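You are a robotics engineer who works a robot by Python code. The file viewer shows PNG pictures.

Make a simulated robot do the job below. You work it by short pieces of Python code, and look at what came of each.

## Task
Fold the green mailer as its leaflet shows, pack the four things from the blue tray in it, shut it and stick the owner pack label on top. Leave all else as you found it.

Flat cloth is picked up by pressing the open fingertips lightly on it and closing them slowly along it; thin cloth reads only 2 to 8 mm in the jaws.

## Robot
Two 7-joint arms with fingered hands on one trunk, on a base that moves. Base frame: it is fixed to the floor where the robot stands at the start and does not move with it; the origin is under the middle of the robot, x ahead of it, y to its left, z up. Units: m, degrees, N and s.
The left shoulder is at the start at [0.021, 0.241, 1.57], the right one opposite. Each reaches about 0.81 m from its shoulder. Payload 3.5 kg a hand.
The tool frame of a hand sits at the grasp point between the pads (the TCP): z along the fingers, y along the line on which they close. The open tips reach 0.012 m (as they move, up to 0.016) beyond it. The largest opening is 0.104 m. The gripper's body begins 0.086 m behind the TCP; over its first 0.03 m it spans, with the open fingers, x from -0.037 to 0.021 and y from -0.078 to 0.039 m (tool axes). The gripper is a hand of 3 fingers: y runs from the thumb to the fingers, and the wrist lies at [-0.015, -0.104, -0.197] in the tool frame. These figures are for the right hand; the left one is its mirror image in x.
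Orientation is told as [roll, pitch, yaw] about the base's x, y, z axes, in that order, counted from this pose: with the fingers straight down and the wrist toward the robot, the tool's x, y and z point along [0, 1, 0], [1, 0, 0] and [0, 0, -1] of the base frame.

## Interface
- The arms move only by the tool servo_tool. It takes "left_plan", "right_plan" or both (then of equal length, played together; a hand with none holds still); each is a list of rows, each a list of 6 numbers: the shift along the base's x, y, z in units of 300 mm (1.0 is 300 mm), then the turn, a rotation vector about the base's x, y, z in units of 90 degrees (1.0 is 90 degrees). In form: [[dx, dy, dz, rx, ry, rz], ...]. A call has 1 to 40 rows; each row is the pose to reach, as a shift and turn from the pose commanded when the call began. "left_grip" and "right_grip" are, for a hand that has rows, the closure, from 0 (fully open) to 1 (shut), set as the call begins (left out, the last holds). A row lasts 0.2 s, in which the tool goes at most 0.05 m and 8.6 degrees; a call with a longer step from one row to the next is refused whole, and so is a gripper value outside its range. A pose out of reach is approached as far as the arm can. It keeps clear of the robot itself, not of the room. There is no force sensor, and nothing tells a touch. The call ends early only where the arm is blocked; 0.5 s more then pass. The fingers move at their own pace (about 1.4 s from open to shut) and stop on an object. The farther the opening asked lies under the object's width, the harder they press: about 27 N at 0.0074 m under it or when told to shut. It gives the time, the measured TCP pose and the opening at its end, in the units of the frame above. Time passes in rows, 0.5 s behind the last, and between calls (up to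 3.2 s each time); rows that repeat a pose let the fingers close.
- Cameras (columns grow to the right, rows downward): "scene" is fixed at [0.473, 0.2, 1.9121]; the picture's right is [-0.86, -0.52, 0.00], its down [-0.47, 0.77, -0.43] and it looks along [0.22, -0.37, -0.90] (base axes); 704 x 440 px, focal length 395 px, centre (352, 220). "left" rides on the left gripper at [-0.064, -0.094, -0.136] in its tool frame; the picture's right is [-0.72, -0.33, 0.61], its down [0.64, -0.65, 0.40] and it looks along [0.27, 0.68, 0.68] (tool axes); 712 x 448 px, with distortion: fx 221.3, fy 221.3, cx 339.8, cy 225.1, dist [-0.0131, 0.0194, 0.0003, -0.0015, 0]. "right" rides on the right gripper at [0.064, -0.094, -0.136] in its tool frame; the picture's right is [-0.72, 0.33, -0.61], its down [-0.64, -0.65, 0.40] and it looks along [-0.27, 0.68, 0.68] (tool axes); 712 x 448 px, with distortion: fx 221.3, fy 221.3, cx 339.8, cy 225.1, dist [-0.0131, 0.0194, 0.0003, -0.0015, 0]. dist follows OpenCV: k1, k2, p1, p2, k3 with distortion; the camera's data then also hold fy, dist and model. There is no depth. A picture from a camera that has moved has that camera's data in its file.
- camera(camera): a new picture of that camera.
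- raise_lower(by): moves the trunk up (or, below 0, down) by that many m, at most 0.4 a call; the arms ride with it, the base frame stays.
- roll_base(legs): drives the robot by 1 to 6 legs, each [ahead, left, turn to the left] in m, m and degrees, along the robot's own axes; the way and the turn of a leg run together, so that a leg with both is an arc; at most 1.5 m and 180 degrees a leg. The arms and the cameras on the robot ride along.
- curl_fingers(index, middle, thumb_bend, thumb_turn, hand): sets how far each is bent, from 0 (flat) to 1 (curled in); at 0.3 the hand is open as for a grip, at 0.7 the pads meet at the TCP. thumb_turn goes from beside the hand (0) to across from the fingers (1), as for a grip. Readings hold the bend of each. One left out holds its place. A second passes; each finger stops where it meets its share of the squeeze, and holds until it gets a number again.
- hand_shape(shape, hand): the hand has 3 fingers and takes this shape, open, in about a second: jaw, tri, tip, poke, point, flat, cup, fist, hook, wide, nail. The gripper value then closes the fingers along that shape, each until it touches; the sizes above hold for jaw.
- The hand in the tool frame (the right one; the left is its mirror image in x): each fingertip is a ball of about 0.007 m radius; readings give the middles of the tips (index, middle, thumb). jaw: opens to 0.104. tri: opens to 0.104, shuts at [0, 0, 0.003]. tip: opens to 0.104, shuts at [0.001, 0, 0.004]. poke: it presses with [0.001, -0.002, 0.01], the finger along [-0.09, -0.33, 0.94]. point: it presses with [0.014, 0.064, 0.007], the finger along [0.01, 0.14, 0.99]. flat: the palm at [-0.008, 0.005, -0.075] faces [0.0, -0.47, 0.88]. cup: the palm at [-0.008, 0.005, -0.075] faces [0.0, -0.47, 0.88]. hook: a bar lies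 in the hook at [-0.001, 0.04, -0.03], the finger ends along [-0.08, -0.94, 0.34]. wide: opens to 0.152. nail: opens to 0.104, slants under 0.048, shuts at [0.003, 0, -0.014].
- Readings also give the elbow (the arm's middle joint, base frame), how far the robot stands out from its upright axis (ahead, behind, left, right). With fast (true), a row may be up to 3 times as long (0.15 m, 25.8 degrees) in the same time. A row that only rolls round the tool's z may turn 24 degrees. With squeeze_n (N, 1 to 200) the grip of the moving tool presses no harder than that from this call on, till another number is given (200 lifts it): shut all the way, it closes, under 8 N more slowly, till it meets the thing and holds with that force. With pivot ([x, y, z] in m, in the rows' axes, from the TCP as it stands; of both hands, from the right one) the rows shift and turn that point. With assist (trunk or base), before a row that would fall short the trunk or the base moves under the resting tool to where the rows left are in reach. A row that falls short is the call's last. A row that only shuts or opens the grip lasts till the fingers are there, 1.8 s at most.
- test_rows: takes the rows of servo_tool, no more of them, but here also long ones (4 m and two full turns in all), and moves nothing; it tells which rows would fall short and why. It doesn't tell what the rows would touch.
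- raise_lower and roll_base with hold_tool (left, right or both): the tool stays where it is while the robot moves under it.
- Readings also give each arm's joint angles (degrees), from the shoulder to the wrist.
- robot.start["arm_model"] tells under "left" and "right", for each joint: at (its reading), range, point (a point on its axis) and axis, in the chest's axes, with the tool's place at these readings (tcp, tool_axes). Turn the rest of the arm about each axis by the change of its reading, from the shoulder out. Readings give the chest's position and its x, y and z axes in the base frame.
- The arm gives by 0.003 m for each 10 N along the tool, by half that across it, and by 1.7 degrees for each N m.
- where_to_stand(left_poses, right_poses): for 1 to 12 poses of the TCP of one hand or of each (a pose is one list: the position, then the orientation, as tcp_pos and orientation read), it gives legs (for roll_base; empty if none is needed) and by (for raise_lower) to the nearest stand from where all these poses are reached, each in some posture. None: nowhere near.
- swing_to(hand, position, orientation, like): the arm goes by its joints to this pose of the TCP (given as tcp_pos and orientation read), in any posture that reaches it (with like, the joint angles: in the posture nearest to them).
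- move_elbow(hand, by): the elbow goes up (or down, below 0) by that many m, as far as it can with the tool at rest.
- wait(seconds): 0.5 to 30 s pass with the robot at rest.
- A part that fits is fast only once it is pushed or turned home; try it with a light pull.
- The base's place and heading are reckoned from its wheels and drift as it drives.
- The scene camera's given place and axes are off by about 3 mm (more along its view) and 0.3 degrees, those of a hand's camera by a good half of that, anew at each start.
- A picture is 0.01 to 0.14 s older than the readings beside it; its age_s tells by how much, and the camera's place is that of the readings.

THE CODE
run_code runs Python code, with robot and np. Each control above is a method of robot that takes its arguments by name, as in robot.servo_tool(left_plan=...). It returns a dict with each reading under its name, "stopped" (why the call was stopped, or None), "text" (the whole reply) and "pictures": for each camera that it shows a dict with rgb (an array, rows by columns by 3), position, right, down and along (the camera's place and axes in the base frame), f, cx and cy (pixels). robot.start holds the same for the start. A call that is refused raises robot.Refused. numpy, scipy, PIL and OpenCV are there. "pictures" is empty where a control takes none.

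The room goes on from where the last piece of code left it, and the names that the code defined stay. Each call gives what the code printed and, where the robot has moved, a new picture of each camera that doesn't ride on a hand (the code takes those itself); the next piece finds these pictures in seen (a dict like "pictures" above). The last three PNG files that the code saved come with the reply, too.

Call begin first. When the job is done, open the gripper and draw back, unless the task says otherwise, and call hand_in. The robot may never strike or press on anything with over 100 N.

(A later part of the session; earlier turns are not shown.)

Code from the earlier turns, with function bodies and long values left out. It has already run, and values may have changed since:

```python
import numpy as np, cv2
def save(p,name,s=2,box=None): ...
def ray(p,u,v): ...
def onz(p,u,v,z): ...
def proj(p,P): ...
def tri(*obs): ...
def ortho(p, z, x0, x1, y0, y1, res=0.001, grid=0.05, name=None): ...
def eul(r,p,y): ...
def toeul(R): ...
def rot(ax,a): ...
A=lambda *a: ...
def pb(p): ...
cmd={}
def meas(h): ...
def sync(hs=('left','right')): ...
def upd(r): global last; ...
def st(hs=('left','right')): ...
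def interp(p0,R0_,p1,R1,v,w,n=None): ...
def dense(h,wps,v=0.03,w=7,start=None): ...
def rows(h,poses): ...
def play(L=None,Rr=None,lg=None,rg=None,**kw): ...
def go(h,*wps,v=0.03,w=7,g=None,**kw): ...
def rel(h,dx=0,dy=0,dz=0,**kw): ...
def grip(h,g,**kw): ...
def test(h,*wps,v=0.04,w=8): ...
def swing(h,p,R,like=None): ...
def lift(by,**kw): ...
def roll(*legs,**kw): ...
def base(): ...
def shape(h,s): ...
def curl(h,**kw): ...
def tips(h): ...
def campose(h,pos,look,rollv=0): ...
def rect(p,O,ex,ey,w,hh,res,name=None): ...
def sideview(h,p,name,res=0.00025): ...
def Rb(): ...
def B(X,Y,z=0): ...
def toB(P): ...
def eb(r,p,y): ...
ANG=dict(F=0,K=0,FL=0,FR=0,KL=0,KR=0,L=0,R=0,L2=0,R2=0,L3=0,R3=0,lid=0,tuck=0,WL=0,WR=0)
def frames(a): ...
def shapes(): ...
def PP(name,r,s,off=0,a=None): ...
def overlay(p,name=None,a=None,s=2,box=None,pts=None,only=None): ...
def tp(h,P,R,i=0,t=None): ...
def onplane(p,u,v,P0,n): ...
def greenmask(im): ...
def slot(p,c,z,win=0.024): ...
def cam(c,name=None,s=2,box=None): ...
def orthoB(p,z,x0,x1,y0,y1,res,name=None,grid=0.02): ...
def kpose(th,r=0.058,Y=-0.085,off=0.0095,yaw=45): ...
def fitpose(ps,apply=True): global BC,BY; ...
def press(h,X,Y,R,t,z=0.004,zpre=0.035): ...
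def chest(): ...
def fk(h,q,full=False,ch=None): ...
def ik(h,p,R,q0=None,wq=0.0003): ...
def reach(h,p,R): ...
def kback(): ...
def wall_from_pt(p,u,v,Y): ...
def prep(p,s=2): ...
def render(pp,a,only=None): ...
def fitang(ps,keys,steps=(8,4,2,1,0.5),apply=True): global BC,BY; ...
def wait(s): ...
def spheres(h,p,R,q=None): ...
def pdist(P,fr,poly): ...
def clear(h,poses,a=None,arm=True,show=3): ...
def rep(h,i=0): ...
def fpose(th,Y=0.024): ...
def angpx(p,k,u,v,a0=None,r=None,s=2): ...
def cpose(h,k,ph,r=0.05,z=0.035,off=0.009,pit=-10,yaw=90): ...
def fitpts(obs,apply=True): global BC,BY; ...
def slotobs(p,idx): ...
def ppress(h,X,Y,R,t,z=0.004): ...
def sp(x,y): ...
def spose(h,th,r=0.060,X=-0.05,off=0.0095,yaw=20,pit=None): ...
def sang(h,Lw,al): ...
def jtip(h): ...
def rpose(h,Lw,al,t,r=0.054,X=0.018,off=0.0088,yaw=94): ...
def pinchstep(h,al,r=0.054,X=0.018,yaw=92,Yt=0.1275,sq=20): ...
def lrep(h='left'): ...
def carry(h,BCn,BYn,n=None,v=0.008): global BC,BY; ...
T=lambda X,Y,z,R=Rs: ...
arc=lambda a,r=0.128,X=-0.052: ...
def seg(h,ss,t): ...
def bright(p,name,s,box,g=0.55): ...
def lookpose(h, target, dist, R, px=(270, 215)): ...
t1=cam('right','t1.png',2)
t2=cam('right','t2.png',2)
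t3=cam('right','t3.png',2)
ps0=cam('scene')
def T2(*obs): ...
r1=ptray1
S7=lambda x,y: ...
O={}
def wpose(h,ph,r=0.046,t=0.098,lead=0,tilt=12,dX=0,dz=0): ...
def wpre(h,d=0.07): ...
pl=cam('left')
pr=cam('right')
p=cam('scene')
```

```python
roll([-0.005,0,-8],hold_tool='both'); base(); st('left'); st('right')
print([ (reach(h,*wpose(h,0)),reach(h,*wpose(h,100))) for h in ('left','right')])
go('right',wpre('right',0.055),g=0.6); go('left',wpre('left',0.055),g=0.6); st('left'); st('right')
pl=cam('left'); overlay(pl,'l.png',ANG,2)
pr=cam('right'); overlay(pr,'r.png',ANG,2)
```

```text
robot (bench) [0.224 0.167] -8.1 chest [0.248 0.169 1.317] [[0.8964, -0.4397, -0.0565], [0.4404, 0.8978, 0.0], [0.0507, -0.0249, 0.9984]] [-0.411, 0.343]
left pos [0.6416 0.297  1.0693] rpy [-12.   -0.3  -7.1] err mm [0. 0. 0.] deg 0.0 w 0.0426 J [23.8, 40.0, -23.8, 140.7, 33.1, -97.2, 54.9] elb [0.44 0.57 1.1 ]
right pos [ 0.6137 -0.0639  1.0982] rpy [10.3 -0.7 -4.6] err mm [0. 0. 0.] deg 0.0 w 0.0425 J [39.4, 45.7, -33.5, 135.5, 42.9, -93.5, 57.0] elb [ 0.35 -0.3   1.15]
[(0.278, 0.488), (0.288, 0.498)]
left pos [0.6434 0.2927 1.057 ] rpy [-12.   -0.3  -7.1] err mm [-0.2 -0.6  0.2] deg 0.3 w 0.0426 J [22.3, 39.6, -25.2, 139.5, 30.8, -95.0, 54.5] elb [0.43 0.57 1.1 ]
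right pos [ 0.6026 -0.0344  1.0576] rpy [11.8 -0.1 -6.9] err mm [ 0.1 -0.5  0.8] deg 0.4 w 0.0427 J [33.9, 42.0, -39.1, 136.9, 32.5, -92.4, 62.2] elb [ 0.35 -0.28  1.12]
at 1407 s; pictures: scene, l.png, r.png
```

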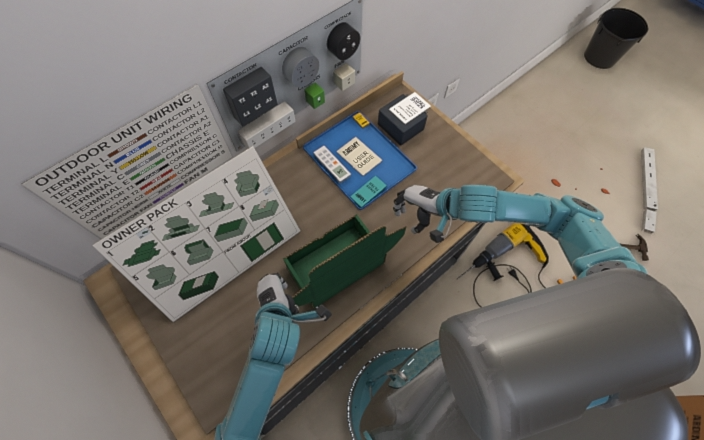

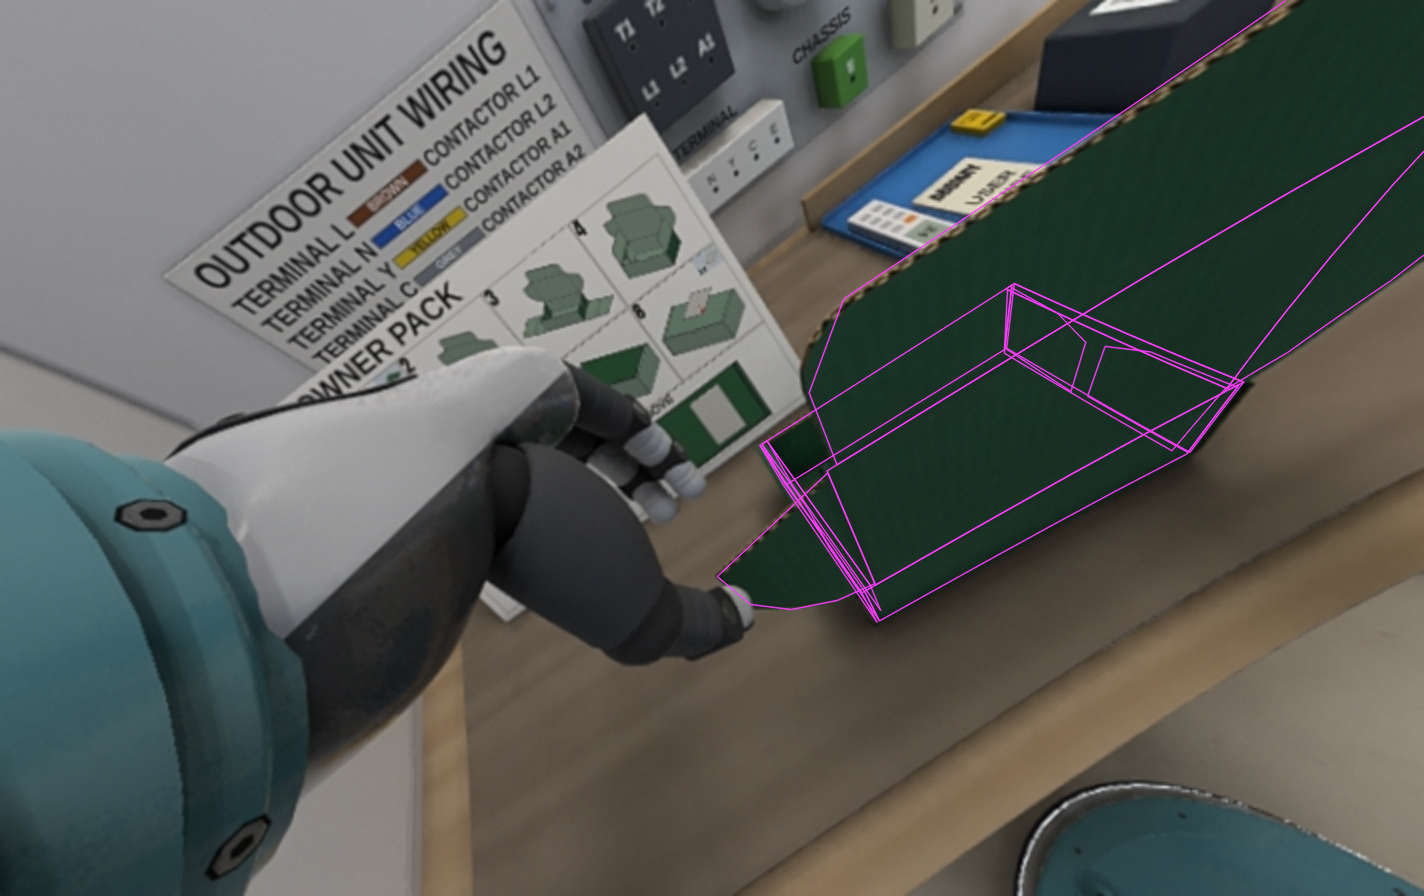

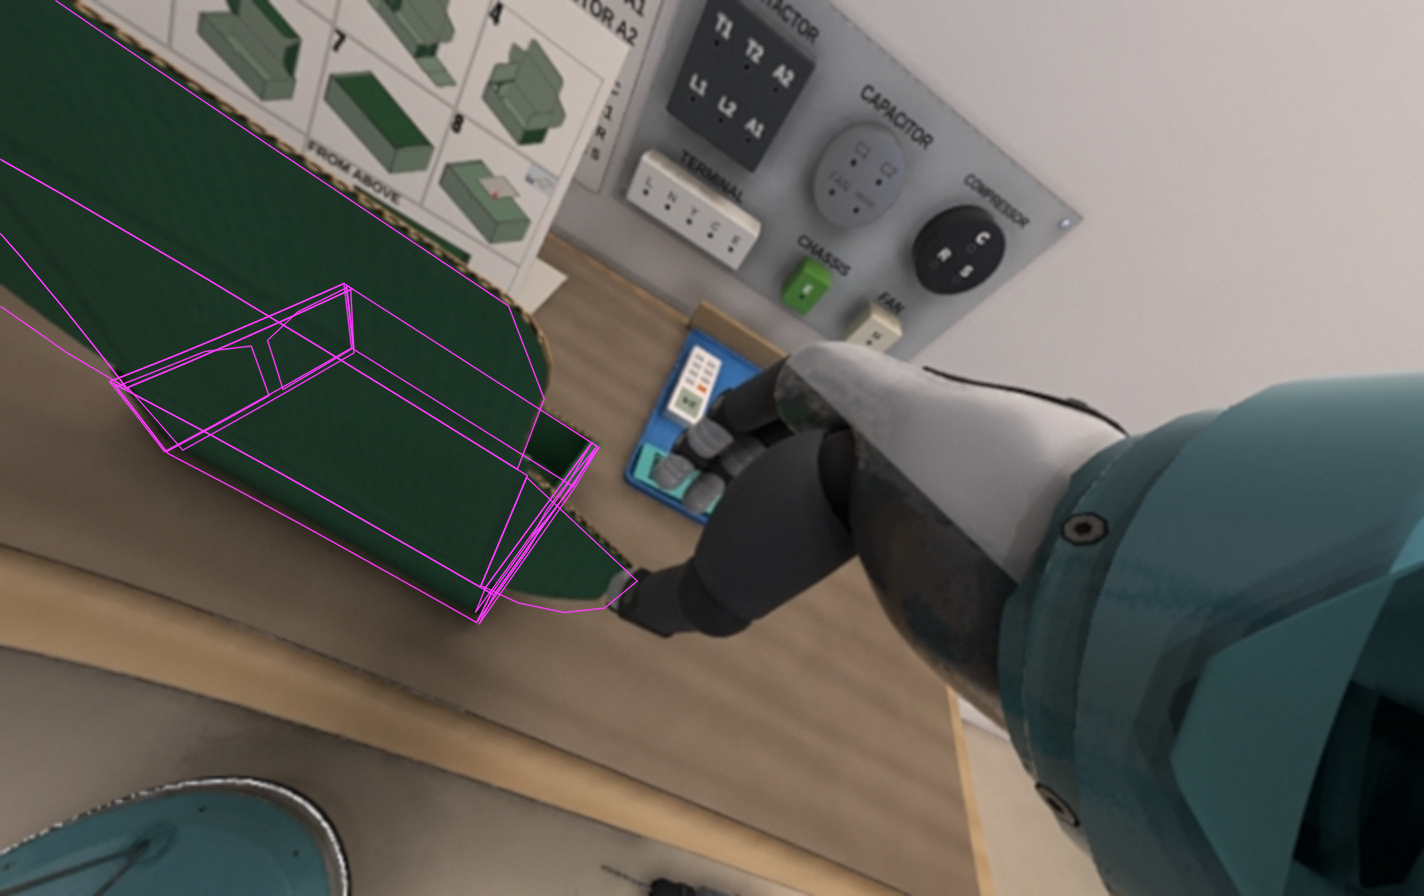

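```python
BY=-6.5; BC=A(0.6963,0.1207,0)
def both(fl,fr,v=0.01,w=5,lg=None,rg=None,**kw):
    L=dense('left',fl,v,w); Rr=dense('right',fr,v,w); return play(L=L,Rr=Rr,lg=lg,rg=rg,**kw)
both([wpose('left',0)],[wpose('right',0)],v=0.01)
lrep('left'); lrep('right')
play(L=[cmd['left']]*8,Rr=[cmd['right']]*8,lg=1.0,rg=1.0,squeeze_n=22)
lrep('left'); lrep('right')
pl=cam('left'); overlay(pl,'l.png',ANG,2)
pr=cam('right'); overlay(pr,'r.png',ANG,2)
```

```text
[[-0.0439, 0.1476, 0.1684], [-0.0434, 0.1642, 0.1655], [-0.1009, 0.1539, 0.1682]] [ 0.3  0.9 -0.8] 0.0426
[[-0.0438, -0.1483, 0.1692], [-0.0439, -0.1657, 0.1652], [-0.1006, -0.1541, 0.1696]] [ 0.4 -1.9 -0.3] 0.0427
[[-0.0688, 0.1501, 0.1696], [-0.0695, 0.1623, 0.1658], [-0.0806, 0.1531, 0.1696]] [ 0.5  0.9 -0.6] 0.0002
[[-0.0676, -0.1528, 0.1697], [-0.0677, -0.1651, 0.1668], [-0.0794, -0.1554, 0.1703]] [ 0.5 -1.8 -0.1] 0.0003
at 1412 s; pictures: scene, l.png, r.png
```

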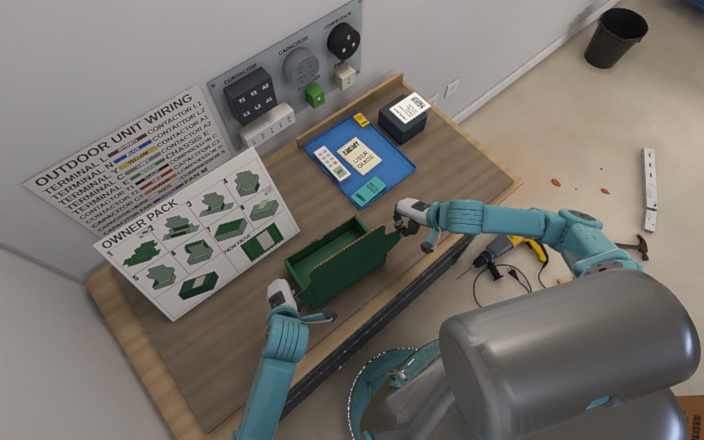

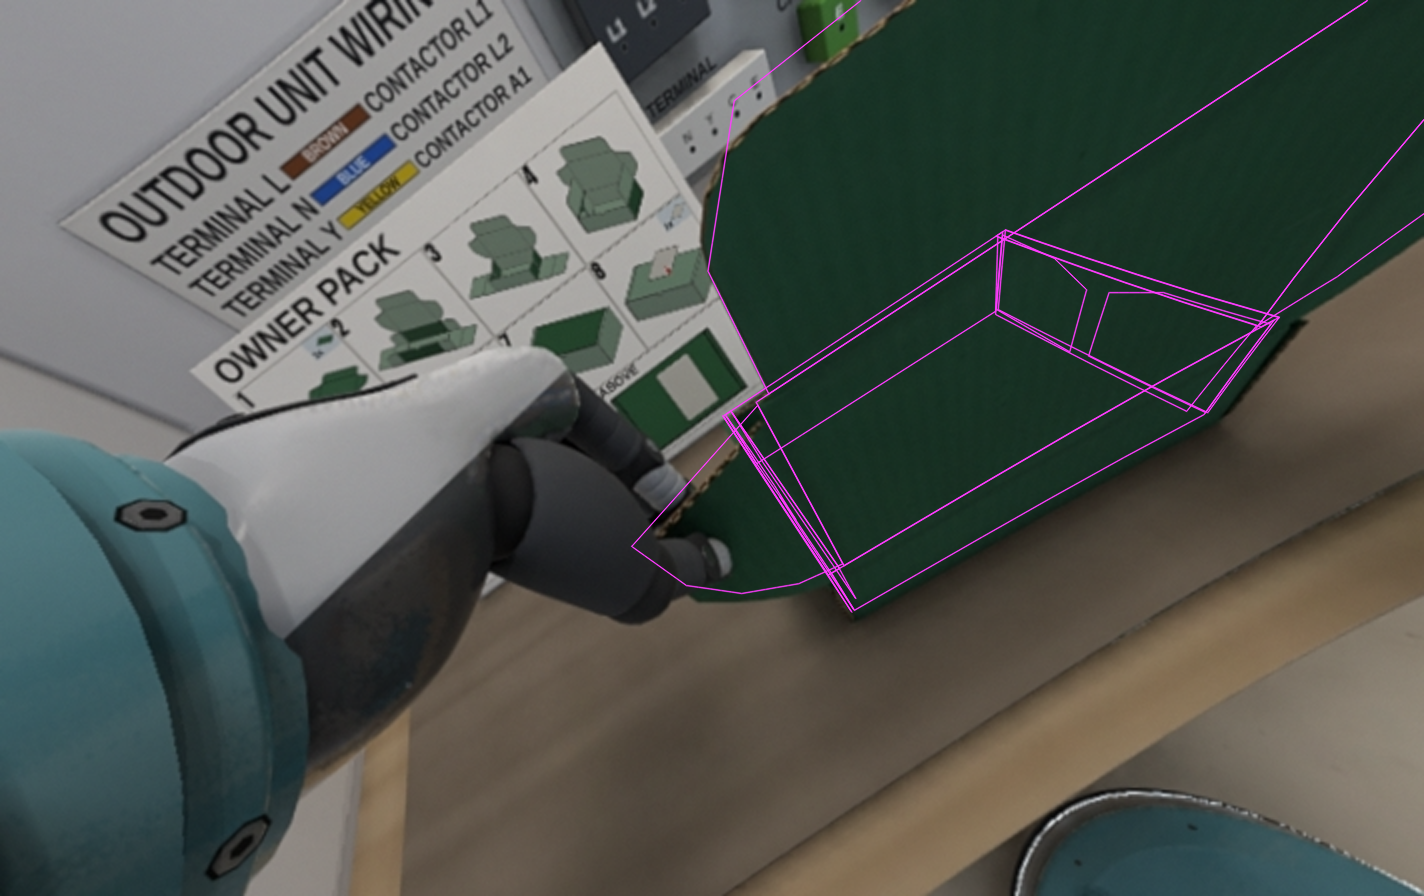

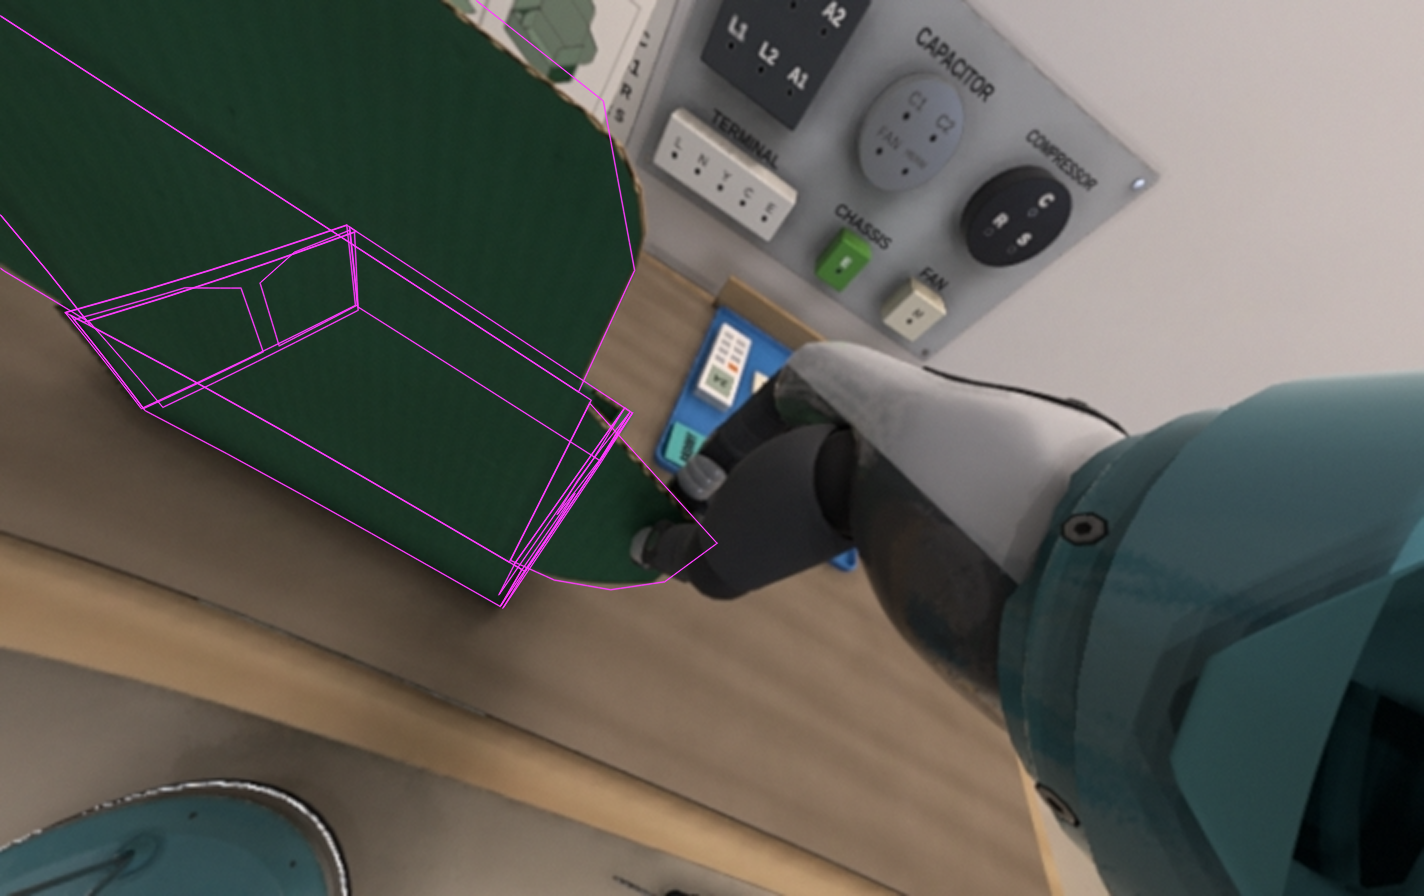

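```python
def wfold(sq):
    play(L=[wpose('left',ph,lead=ld) for ph,ld in sq],Rr=[wpose('right',ph,lead=ld) for ph,ld in sq]); lrep('left'); lrep('right')
wfold([(1,2),(2,4),(4,6),(6,8),(9,8),(12,8),(15,8),(18,8),(21,8),(24,8),(27,8),(30,8)])
ANG.update(WL=30,WR=30)
pl=cam('left'); overlay(pl,'l.png',ANG,2)
pr=cam('right'); overlay(pr,'r.png',ANG,2)
p=cam('scene'); overlay(p,'s.png',ANG,4,(230,190,480,430))
```

```text
[[-0.0514, 0.1397, 0.1704], [-0.0407, 0.1561, 0.1664], [-0.0581, 0.1529, 0.1709]] [-0.   1.7  0.3] 0.0002
[[-0.0499, -0.1386, 0.1707], [-0.0412, -0.1536, 0.1674], [-0.0569, -0.1518, 0.1705]] [ 0.3 -0.2  0.4] 0.0002
at 1415 s; pictures: scene, l.png, r.png, s.png
```

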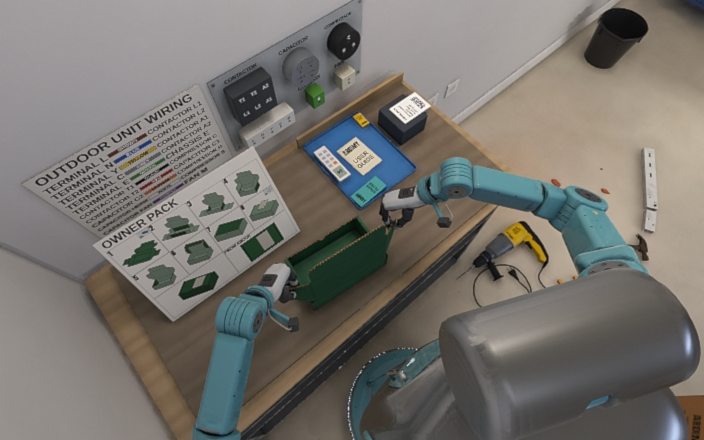

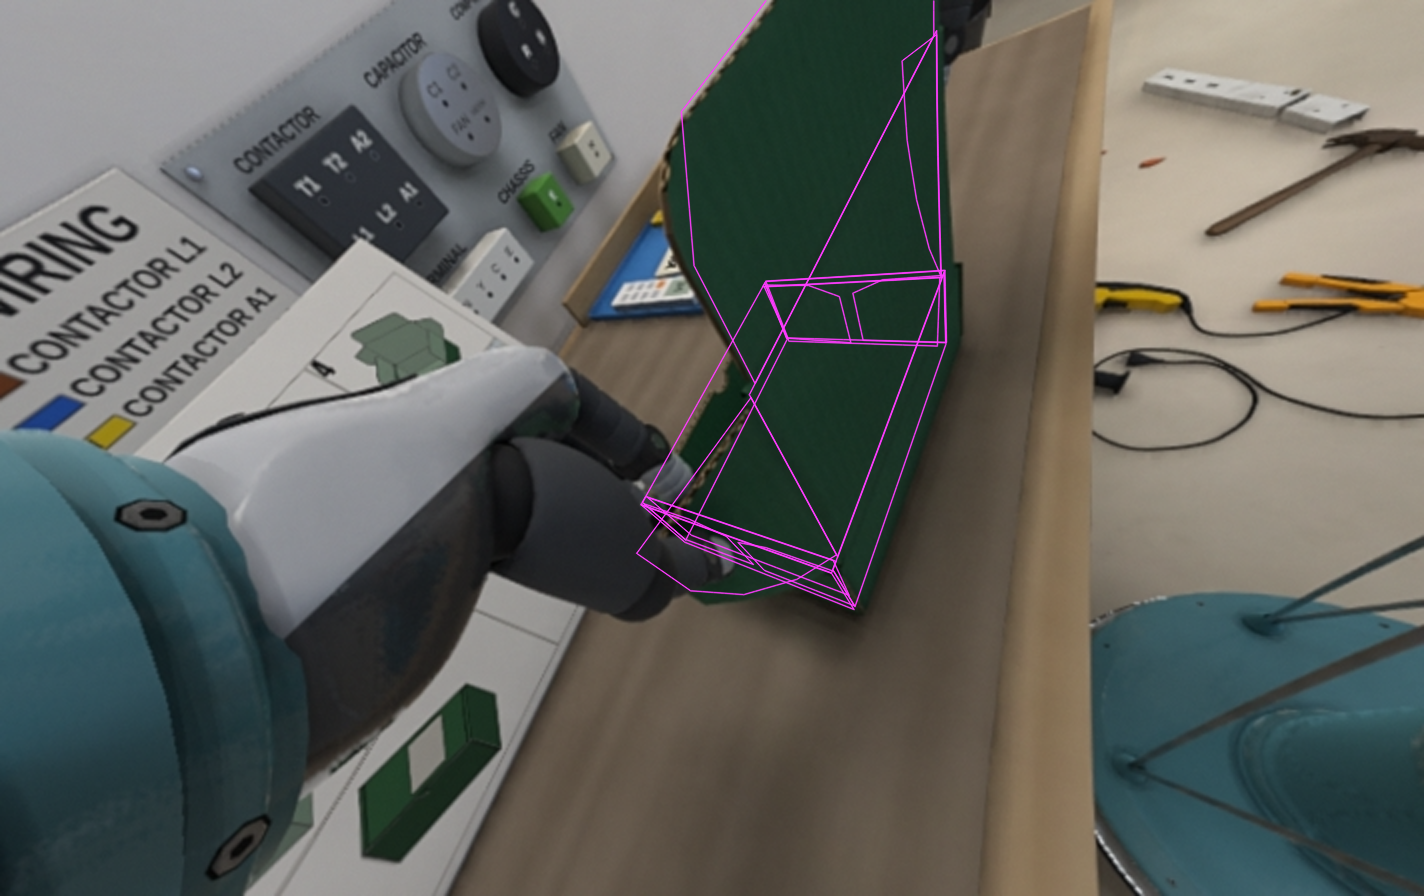

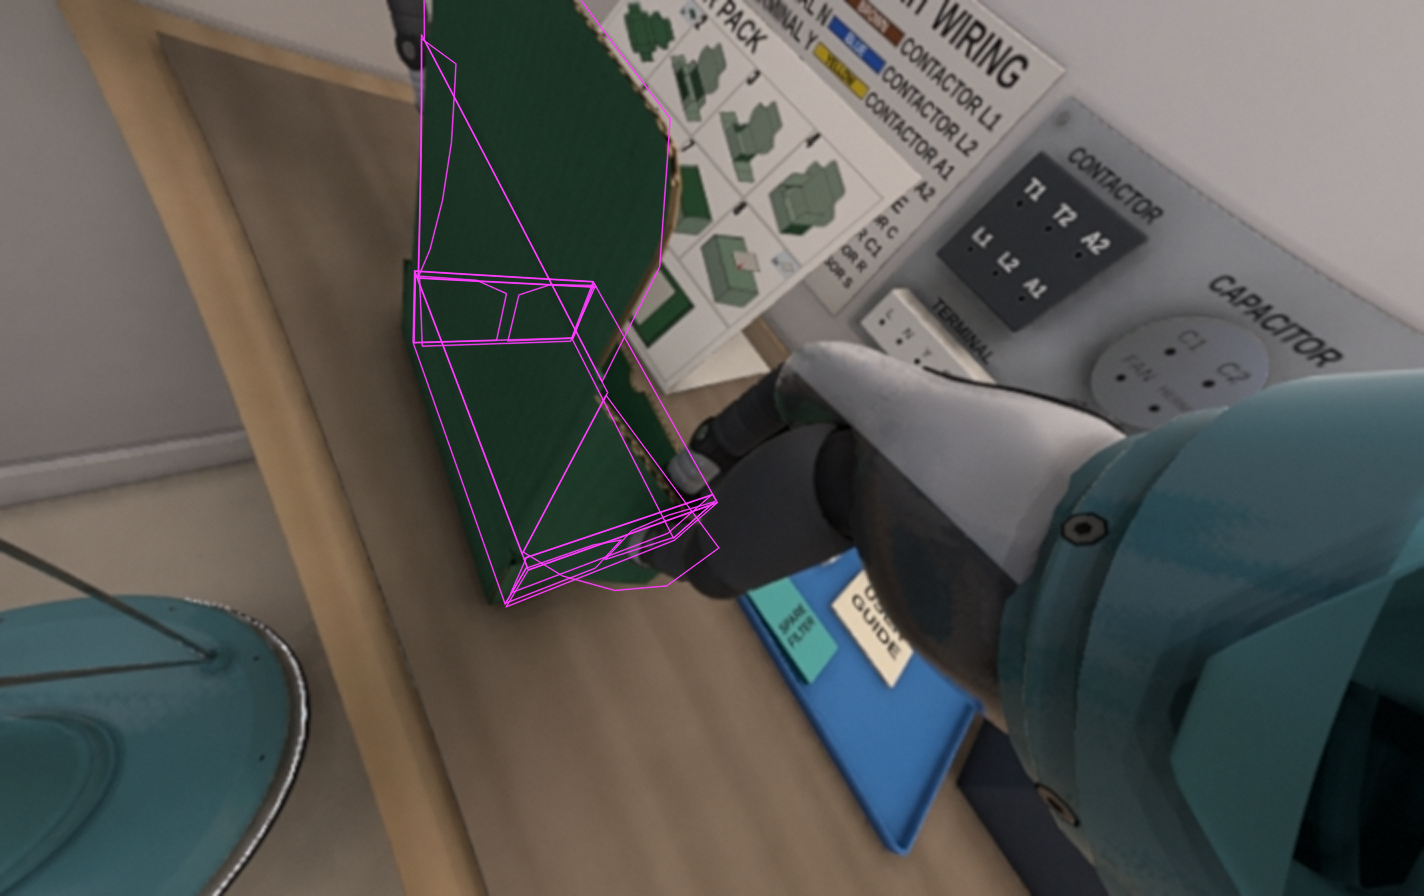

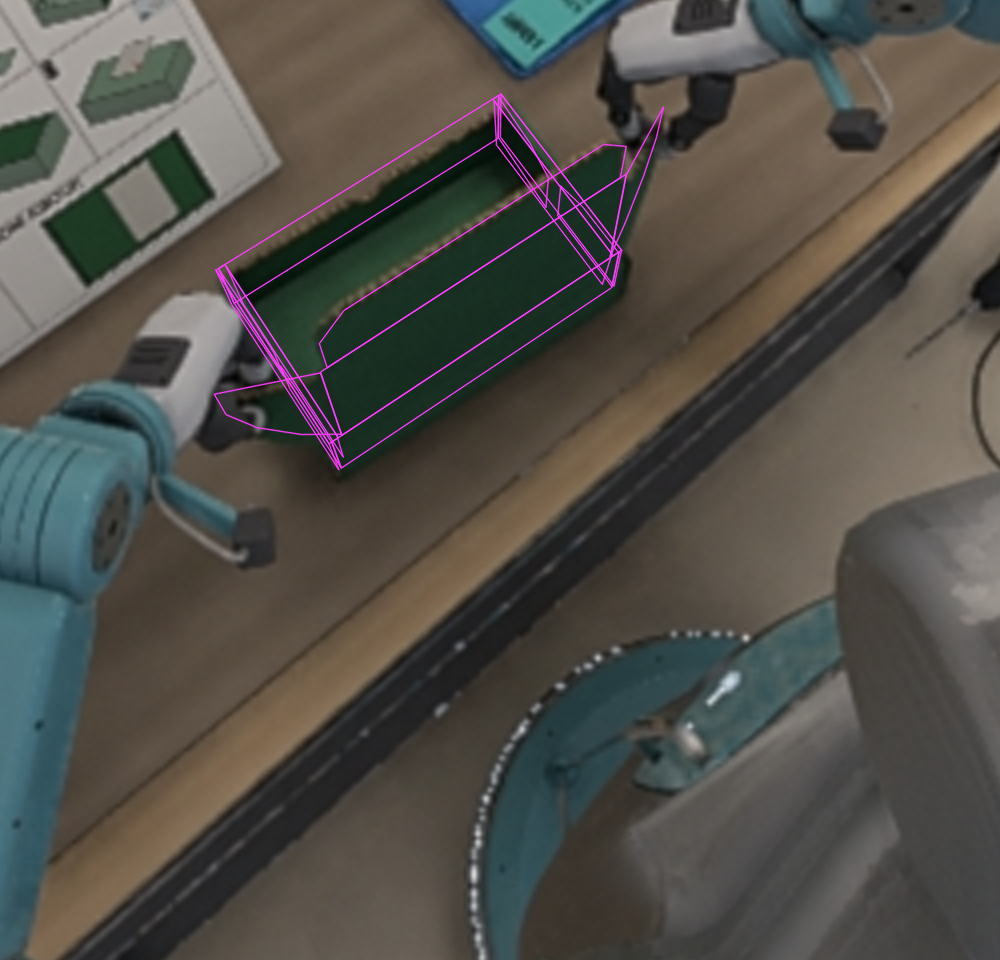

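```python
wfold([(ph,max(2,8-(ph-30)*0.2)) for ph in range(33,70,3)])
wfold([(ph,2) for ph in range(72,100,3)])
ANG.update(WL=100,WR=100); st('left'); st('right')
pl=cam('left'); overlay(pl,'l.png',ANG,2)
pr=cam('right'); overlay(pr,'r.png',ANG,2)
p=cam('scene'); overlay(p,'s.png',ANG,4,(230,190,480,430))
```

```text
[[-0.0314, 0.1216, 0.1707], [-0.0187, 0.1261, 0.1664], [-0.0315, 0.1335, 0.1703]] [0.2 0.8 0.6] 0.0002
[[-0.0349, -0.1181, 0.1699], [-0.0207, -0.1247, 0.166], [-0.0346, -0.1306, 0.1697]] [-1.2 -0.2 -0.1] 0.0002
[[-0.0303, 0.0973, 0.1688], [-0.0172, 0.0948, 0.1645], [-0.0245, 0.1077, 0.1683]] [-0.  -1.5 -1.3] 0.0002
[[-0.0341, -0.0969, 0.1702], [-0.0185, -0.0956, 0.1664], [-0.0276, -0.1077, 0.1699]] [-0.5  0.4  0.2] 0.0002
left pos [0.6811 0.2219 1.0017] rpy [ -11.9   -0.3 -107.7] err mm [-0.2 -1.4 -1.3] deg 0.4 w 0.0002 J [53.5, 24.5, -45.4, 77.4, 87.2, -94.0, -55.8] elb [0.54 0.48 1.15]
right pos [0.6581 0.0245 1.0032] rpy [12.  -0.2 94.4] err mm [-0.4  0.4  0.2] deg 0.2 w 0.0002 J [59.6, 20.9, -54.3, 71.7, 91.3, -90.5, -57.7] elb [ 0.47 -0.19  1.17]
at 1420 s; pictures: scene, l.png, r.png, s.png
```

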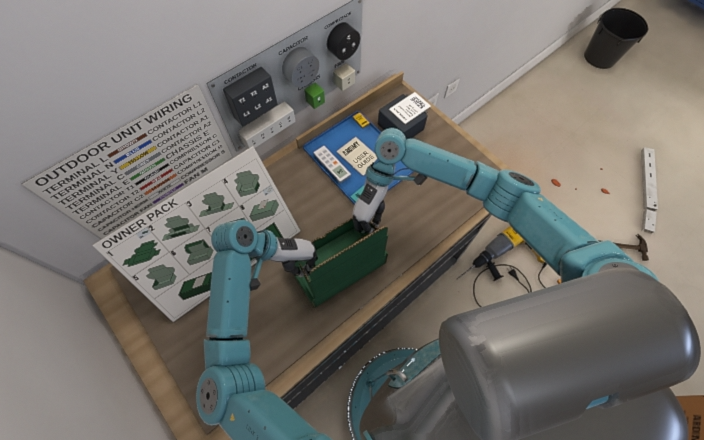

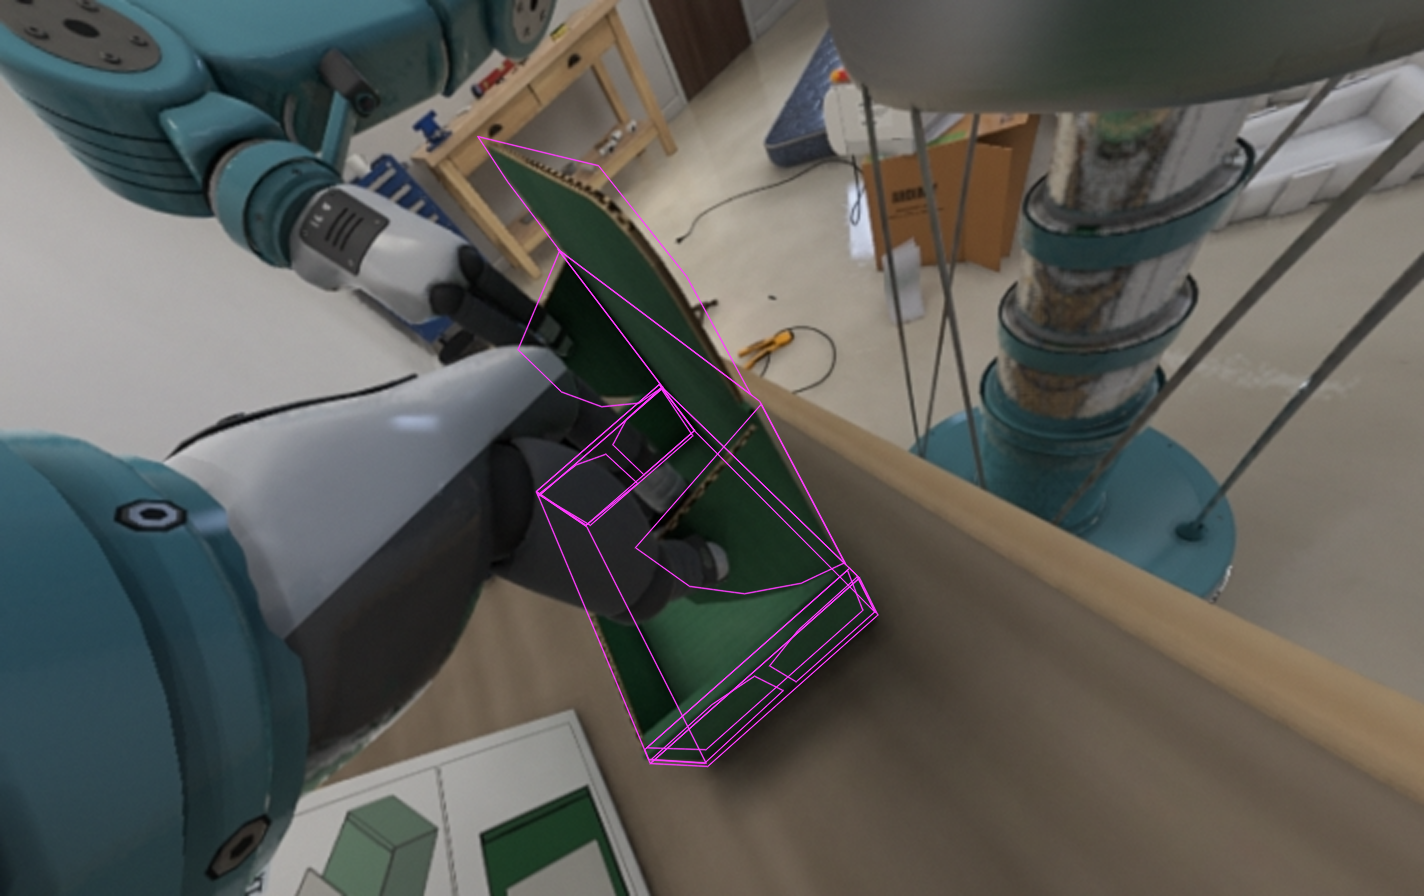

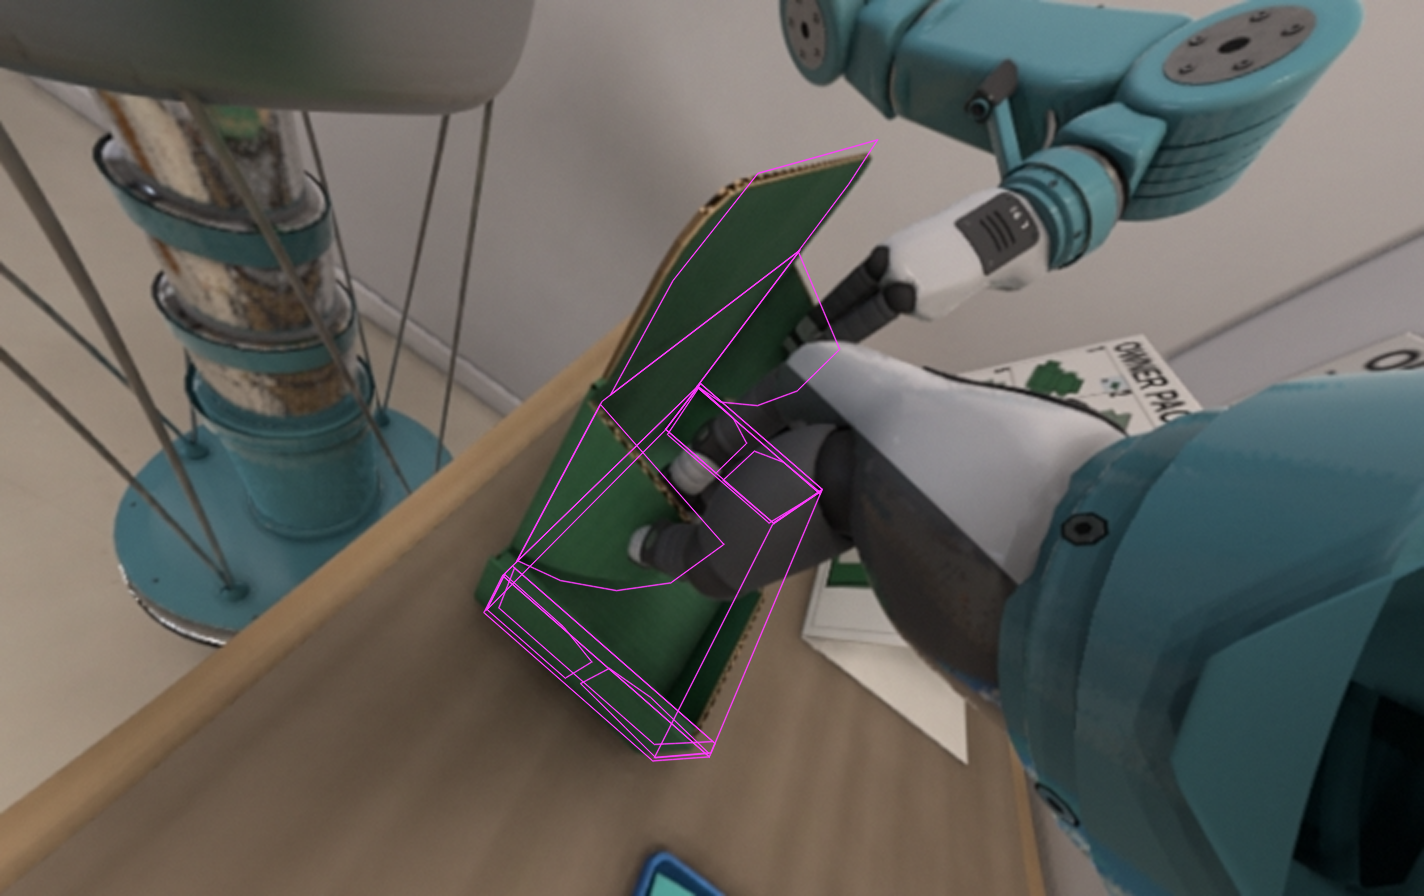

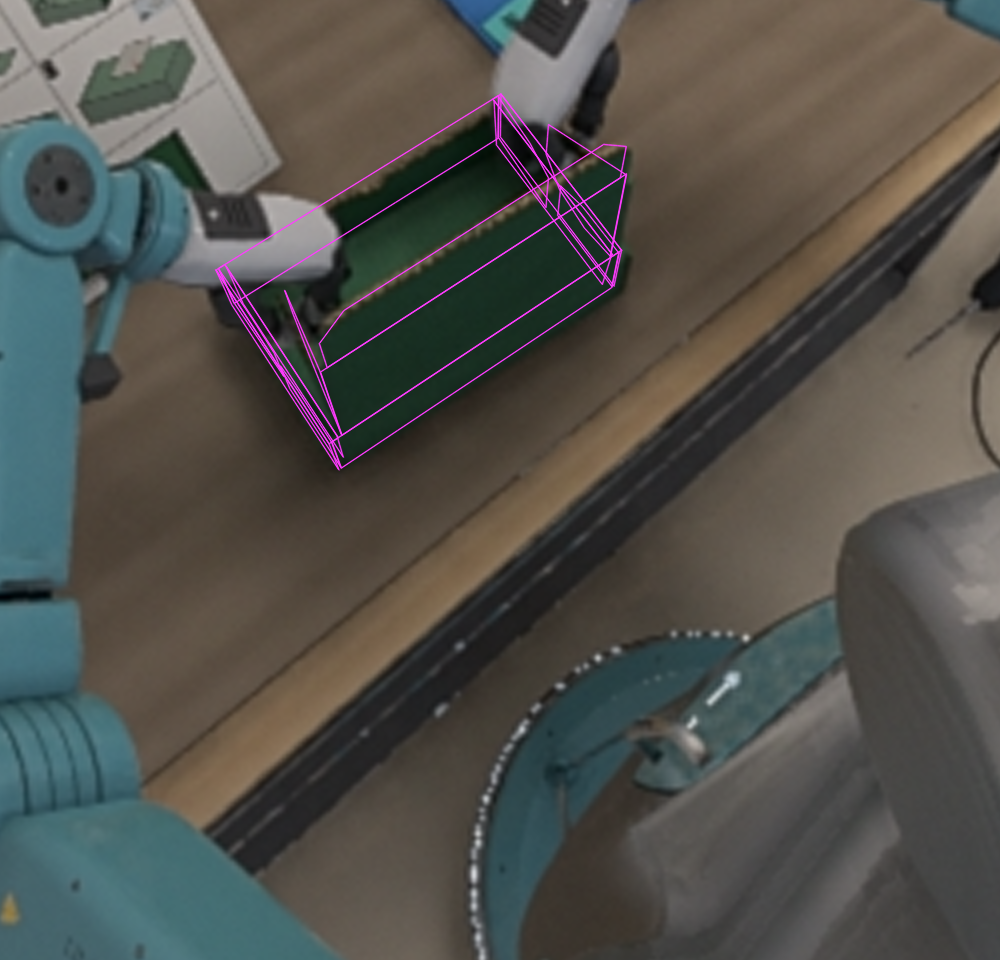

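```python
phs=[103,106,109,112,115,118]
for h in ('left','right'):
    k='WL' if h=='left' else 'WR'; clear(h,[wpose(h,ph,lead=1) for ph in phs],a=[{k:ph} for ph in phs],show=3)
sl=spheres('left',*wpose('left',118,lead=1)); sr=spheres('right',*wpose('right',118,lead=1))
print(min((np.linalg.norm(a[1]-b[1])-a[2]-b[2],a[0],b[0]) for a in sl for b in sr))
wfold([(ph,1) for ph in phs]); ANG.update(WL=118,WR=118); st('left'); st('right')
wait(30); wait(30); wait(12)
pl=cam('left'); overlay(pl,'l.png',ANG,2)
pr=cam('right'); overlay(pr,'r.png',ANG,2)
```

```text
left reach 0.514 [(('knuck', 'tuck'), 0.028, 5), (('palm2', 'tuck'), 0.042, 5), (('knuck', 'lid'), 0.042, 5)] [  59.   18.  -50.   68.   88. -102.  -71.]
right reach 0.529 [(('knuck', 'tuck'), 0.028, 5), (('palm2', 'tuck'), 0.042, 5), (('knuck', 'lid'), 0.042, 5)] [ 64.  13. -58.  61.  92. -99. -74.]
(np.float64(0.07668506983411014), 'knuck', 'knuck')
[[-0.0351, 0.085, 0.1698], [-0.0233, 0.0786, 0.1655], [-0.0264, 0.0931, 0.1693]] [ 0.3 -0.6 -0.3] 0.0002
[[-0.0398, -0.0856, 0.1697], [-0.0254, -0.0795, 0.1659], [-0.0302, -0.0937, 0.1694]] [-0.7 -0.3 -0.3] 0.0002
left pos [0.675  0.209  1.0027] rpy [ -11.8   -0.3 -125.3] err mm [ 0.2 -0.6 -0.3] deg 0.4 w 0.0002 J [58.6, 17.7, -49.8, 68.1, 88.2, -102.2, -70.5] elb [0.56 0.44 1.17]
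right pos [0.6546 0.0387 1.0027] rpy [ 11.9  -0.2 112.6] err mm [-0.8 -0.2 -0.3] deg 0.2 w 0.0002 J [64.0, 13.1, -57.8, 61.2, 92.2, -99.5, -73.7] elb [ 0.49 -0.16  1.18]
at 1494 s; pictures: scene, l.png, r.png
```

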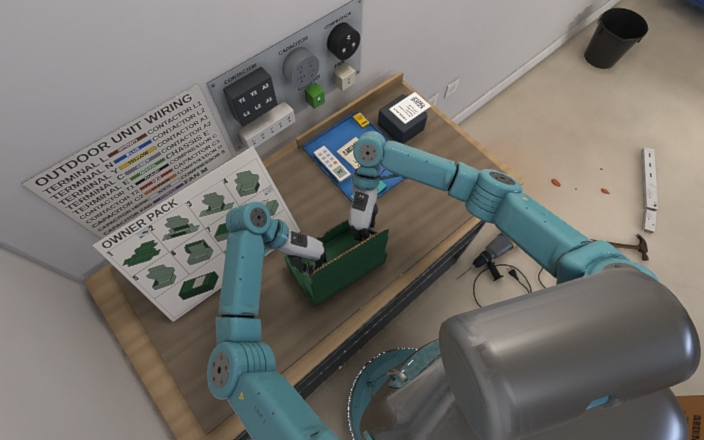

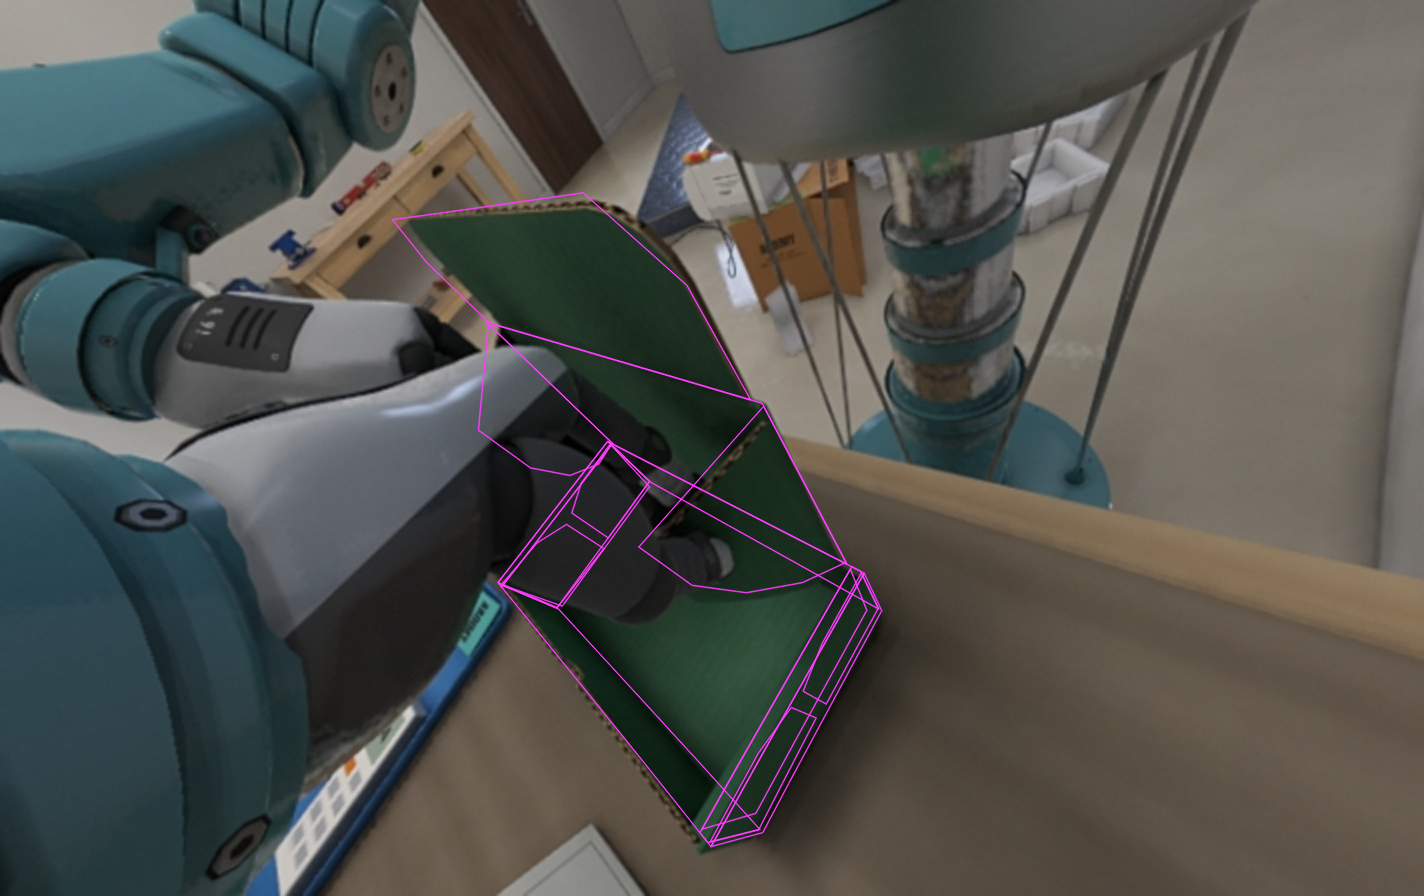

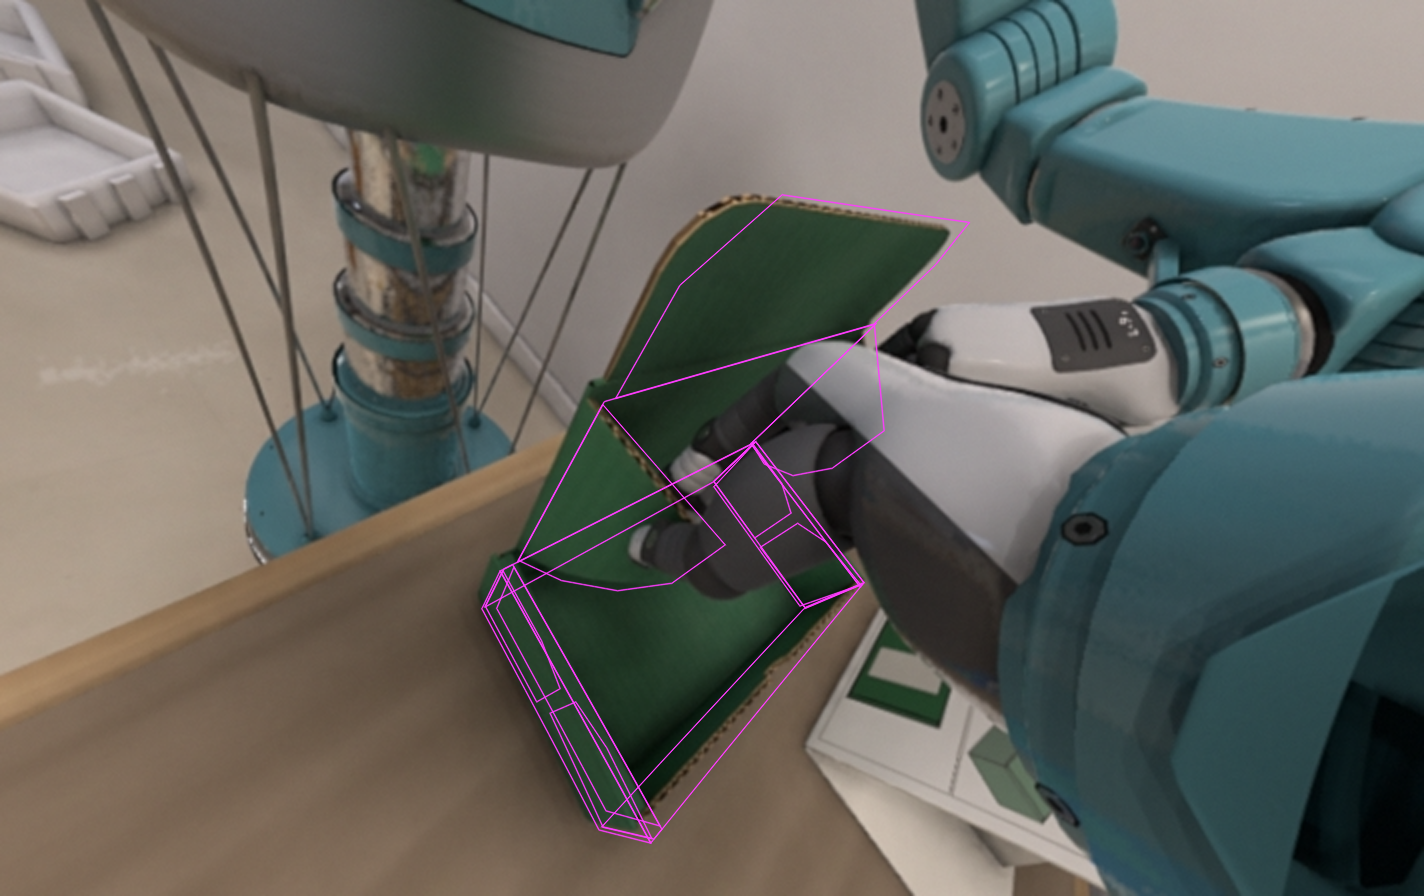

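```python
wfold([(ph,0) for ph in (114,110,106,102,99,96)])
play(L=[cmd['left']]*6,Rr=[cmd['right']]*6,lg=0.65,rg=0.65)
ANG.update(WL=94,WR=94)
up=lambda h,d:(cmd[h][0]-cmd[h][1][:,2]*d,cmd[h][1])
both([up('left',0.06)],[up('right',0.06)],v=0.012)
wait(3)
pl=cam('left'); overlay(pl,'l.png',ANG,3,(250,130,500,400))
pr=cam('right'); overlay(pr,'r.png',ANG,3,(190,130,440,400))
p=cam('scene'); overlay(p,'s.png',ANG,4,(230,190,480,430))
```

```text
[[-0.0359, 0.101, 0.1689], [-0.0197, 0.1001, 0.1652], [-0.0273, 0.1128, 0.1689]] [-1.1  0.7 -1. ] 0.0002
[[-0.0316, -0.0994, 0.1701], [-0.0176, -0.0988, 0.1658], [-0.025, -0.1111, 0.1707]] [ 1.5  0.4 -0.1] 0.0002
at 1503 s; pictures: scene, l.png, r.png, s.png
```

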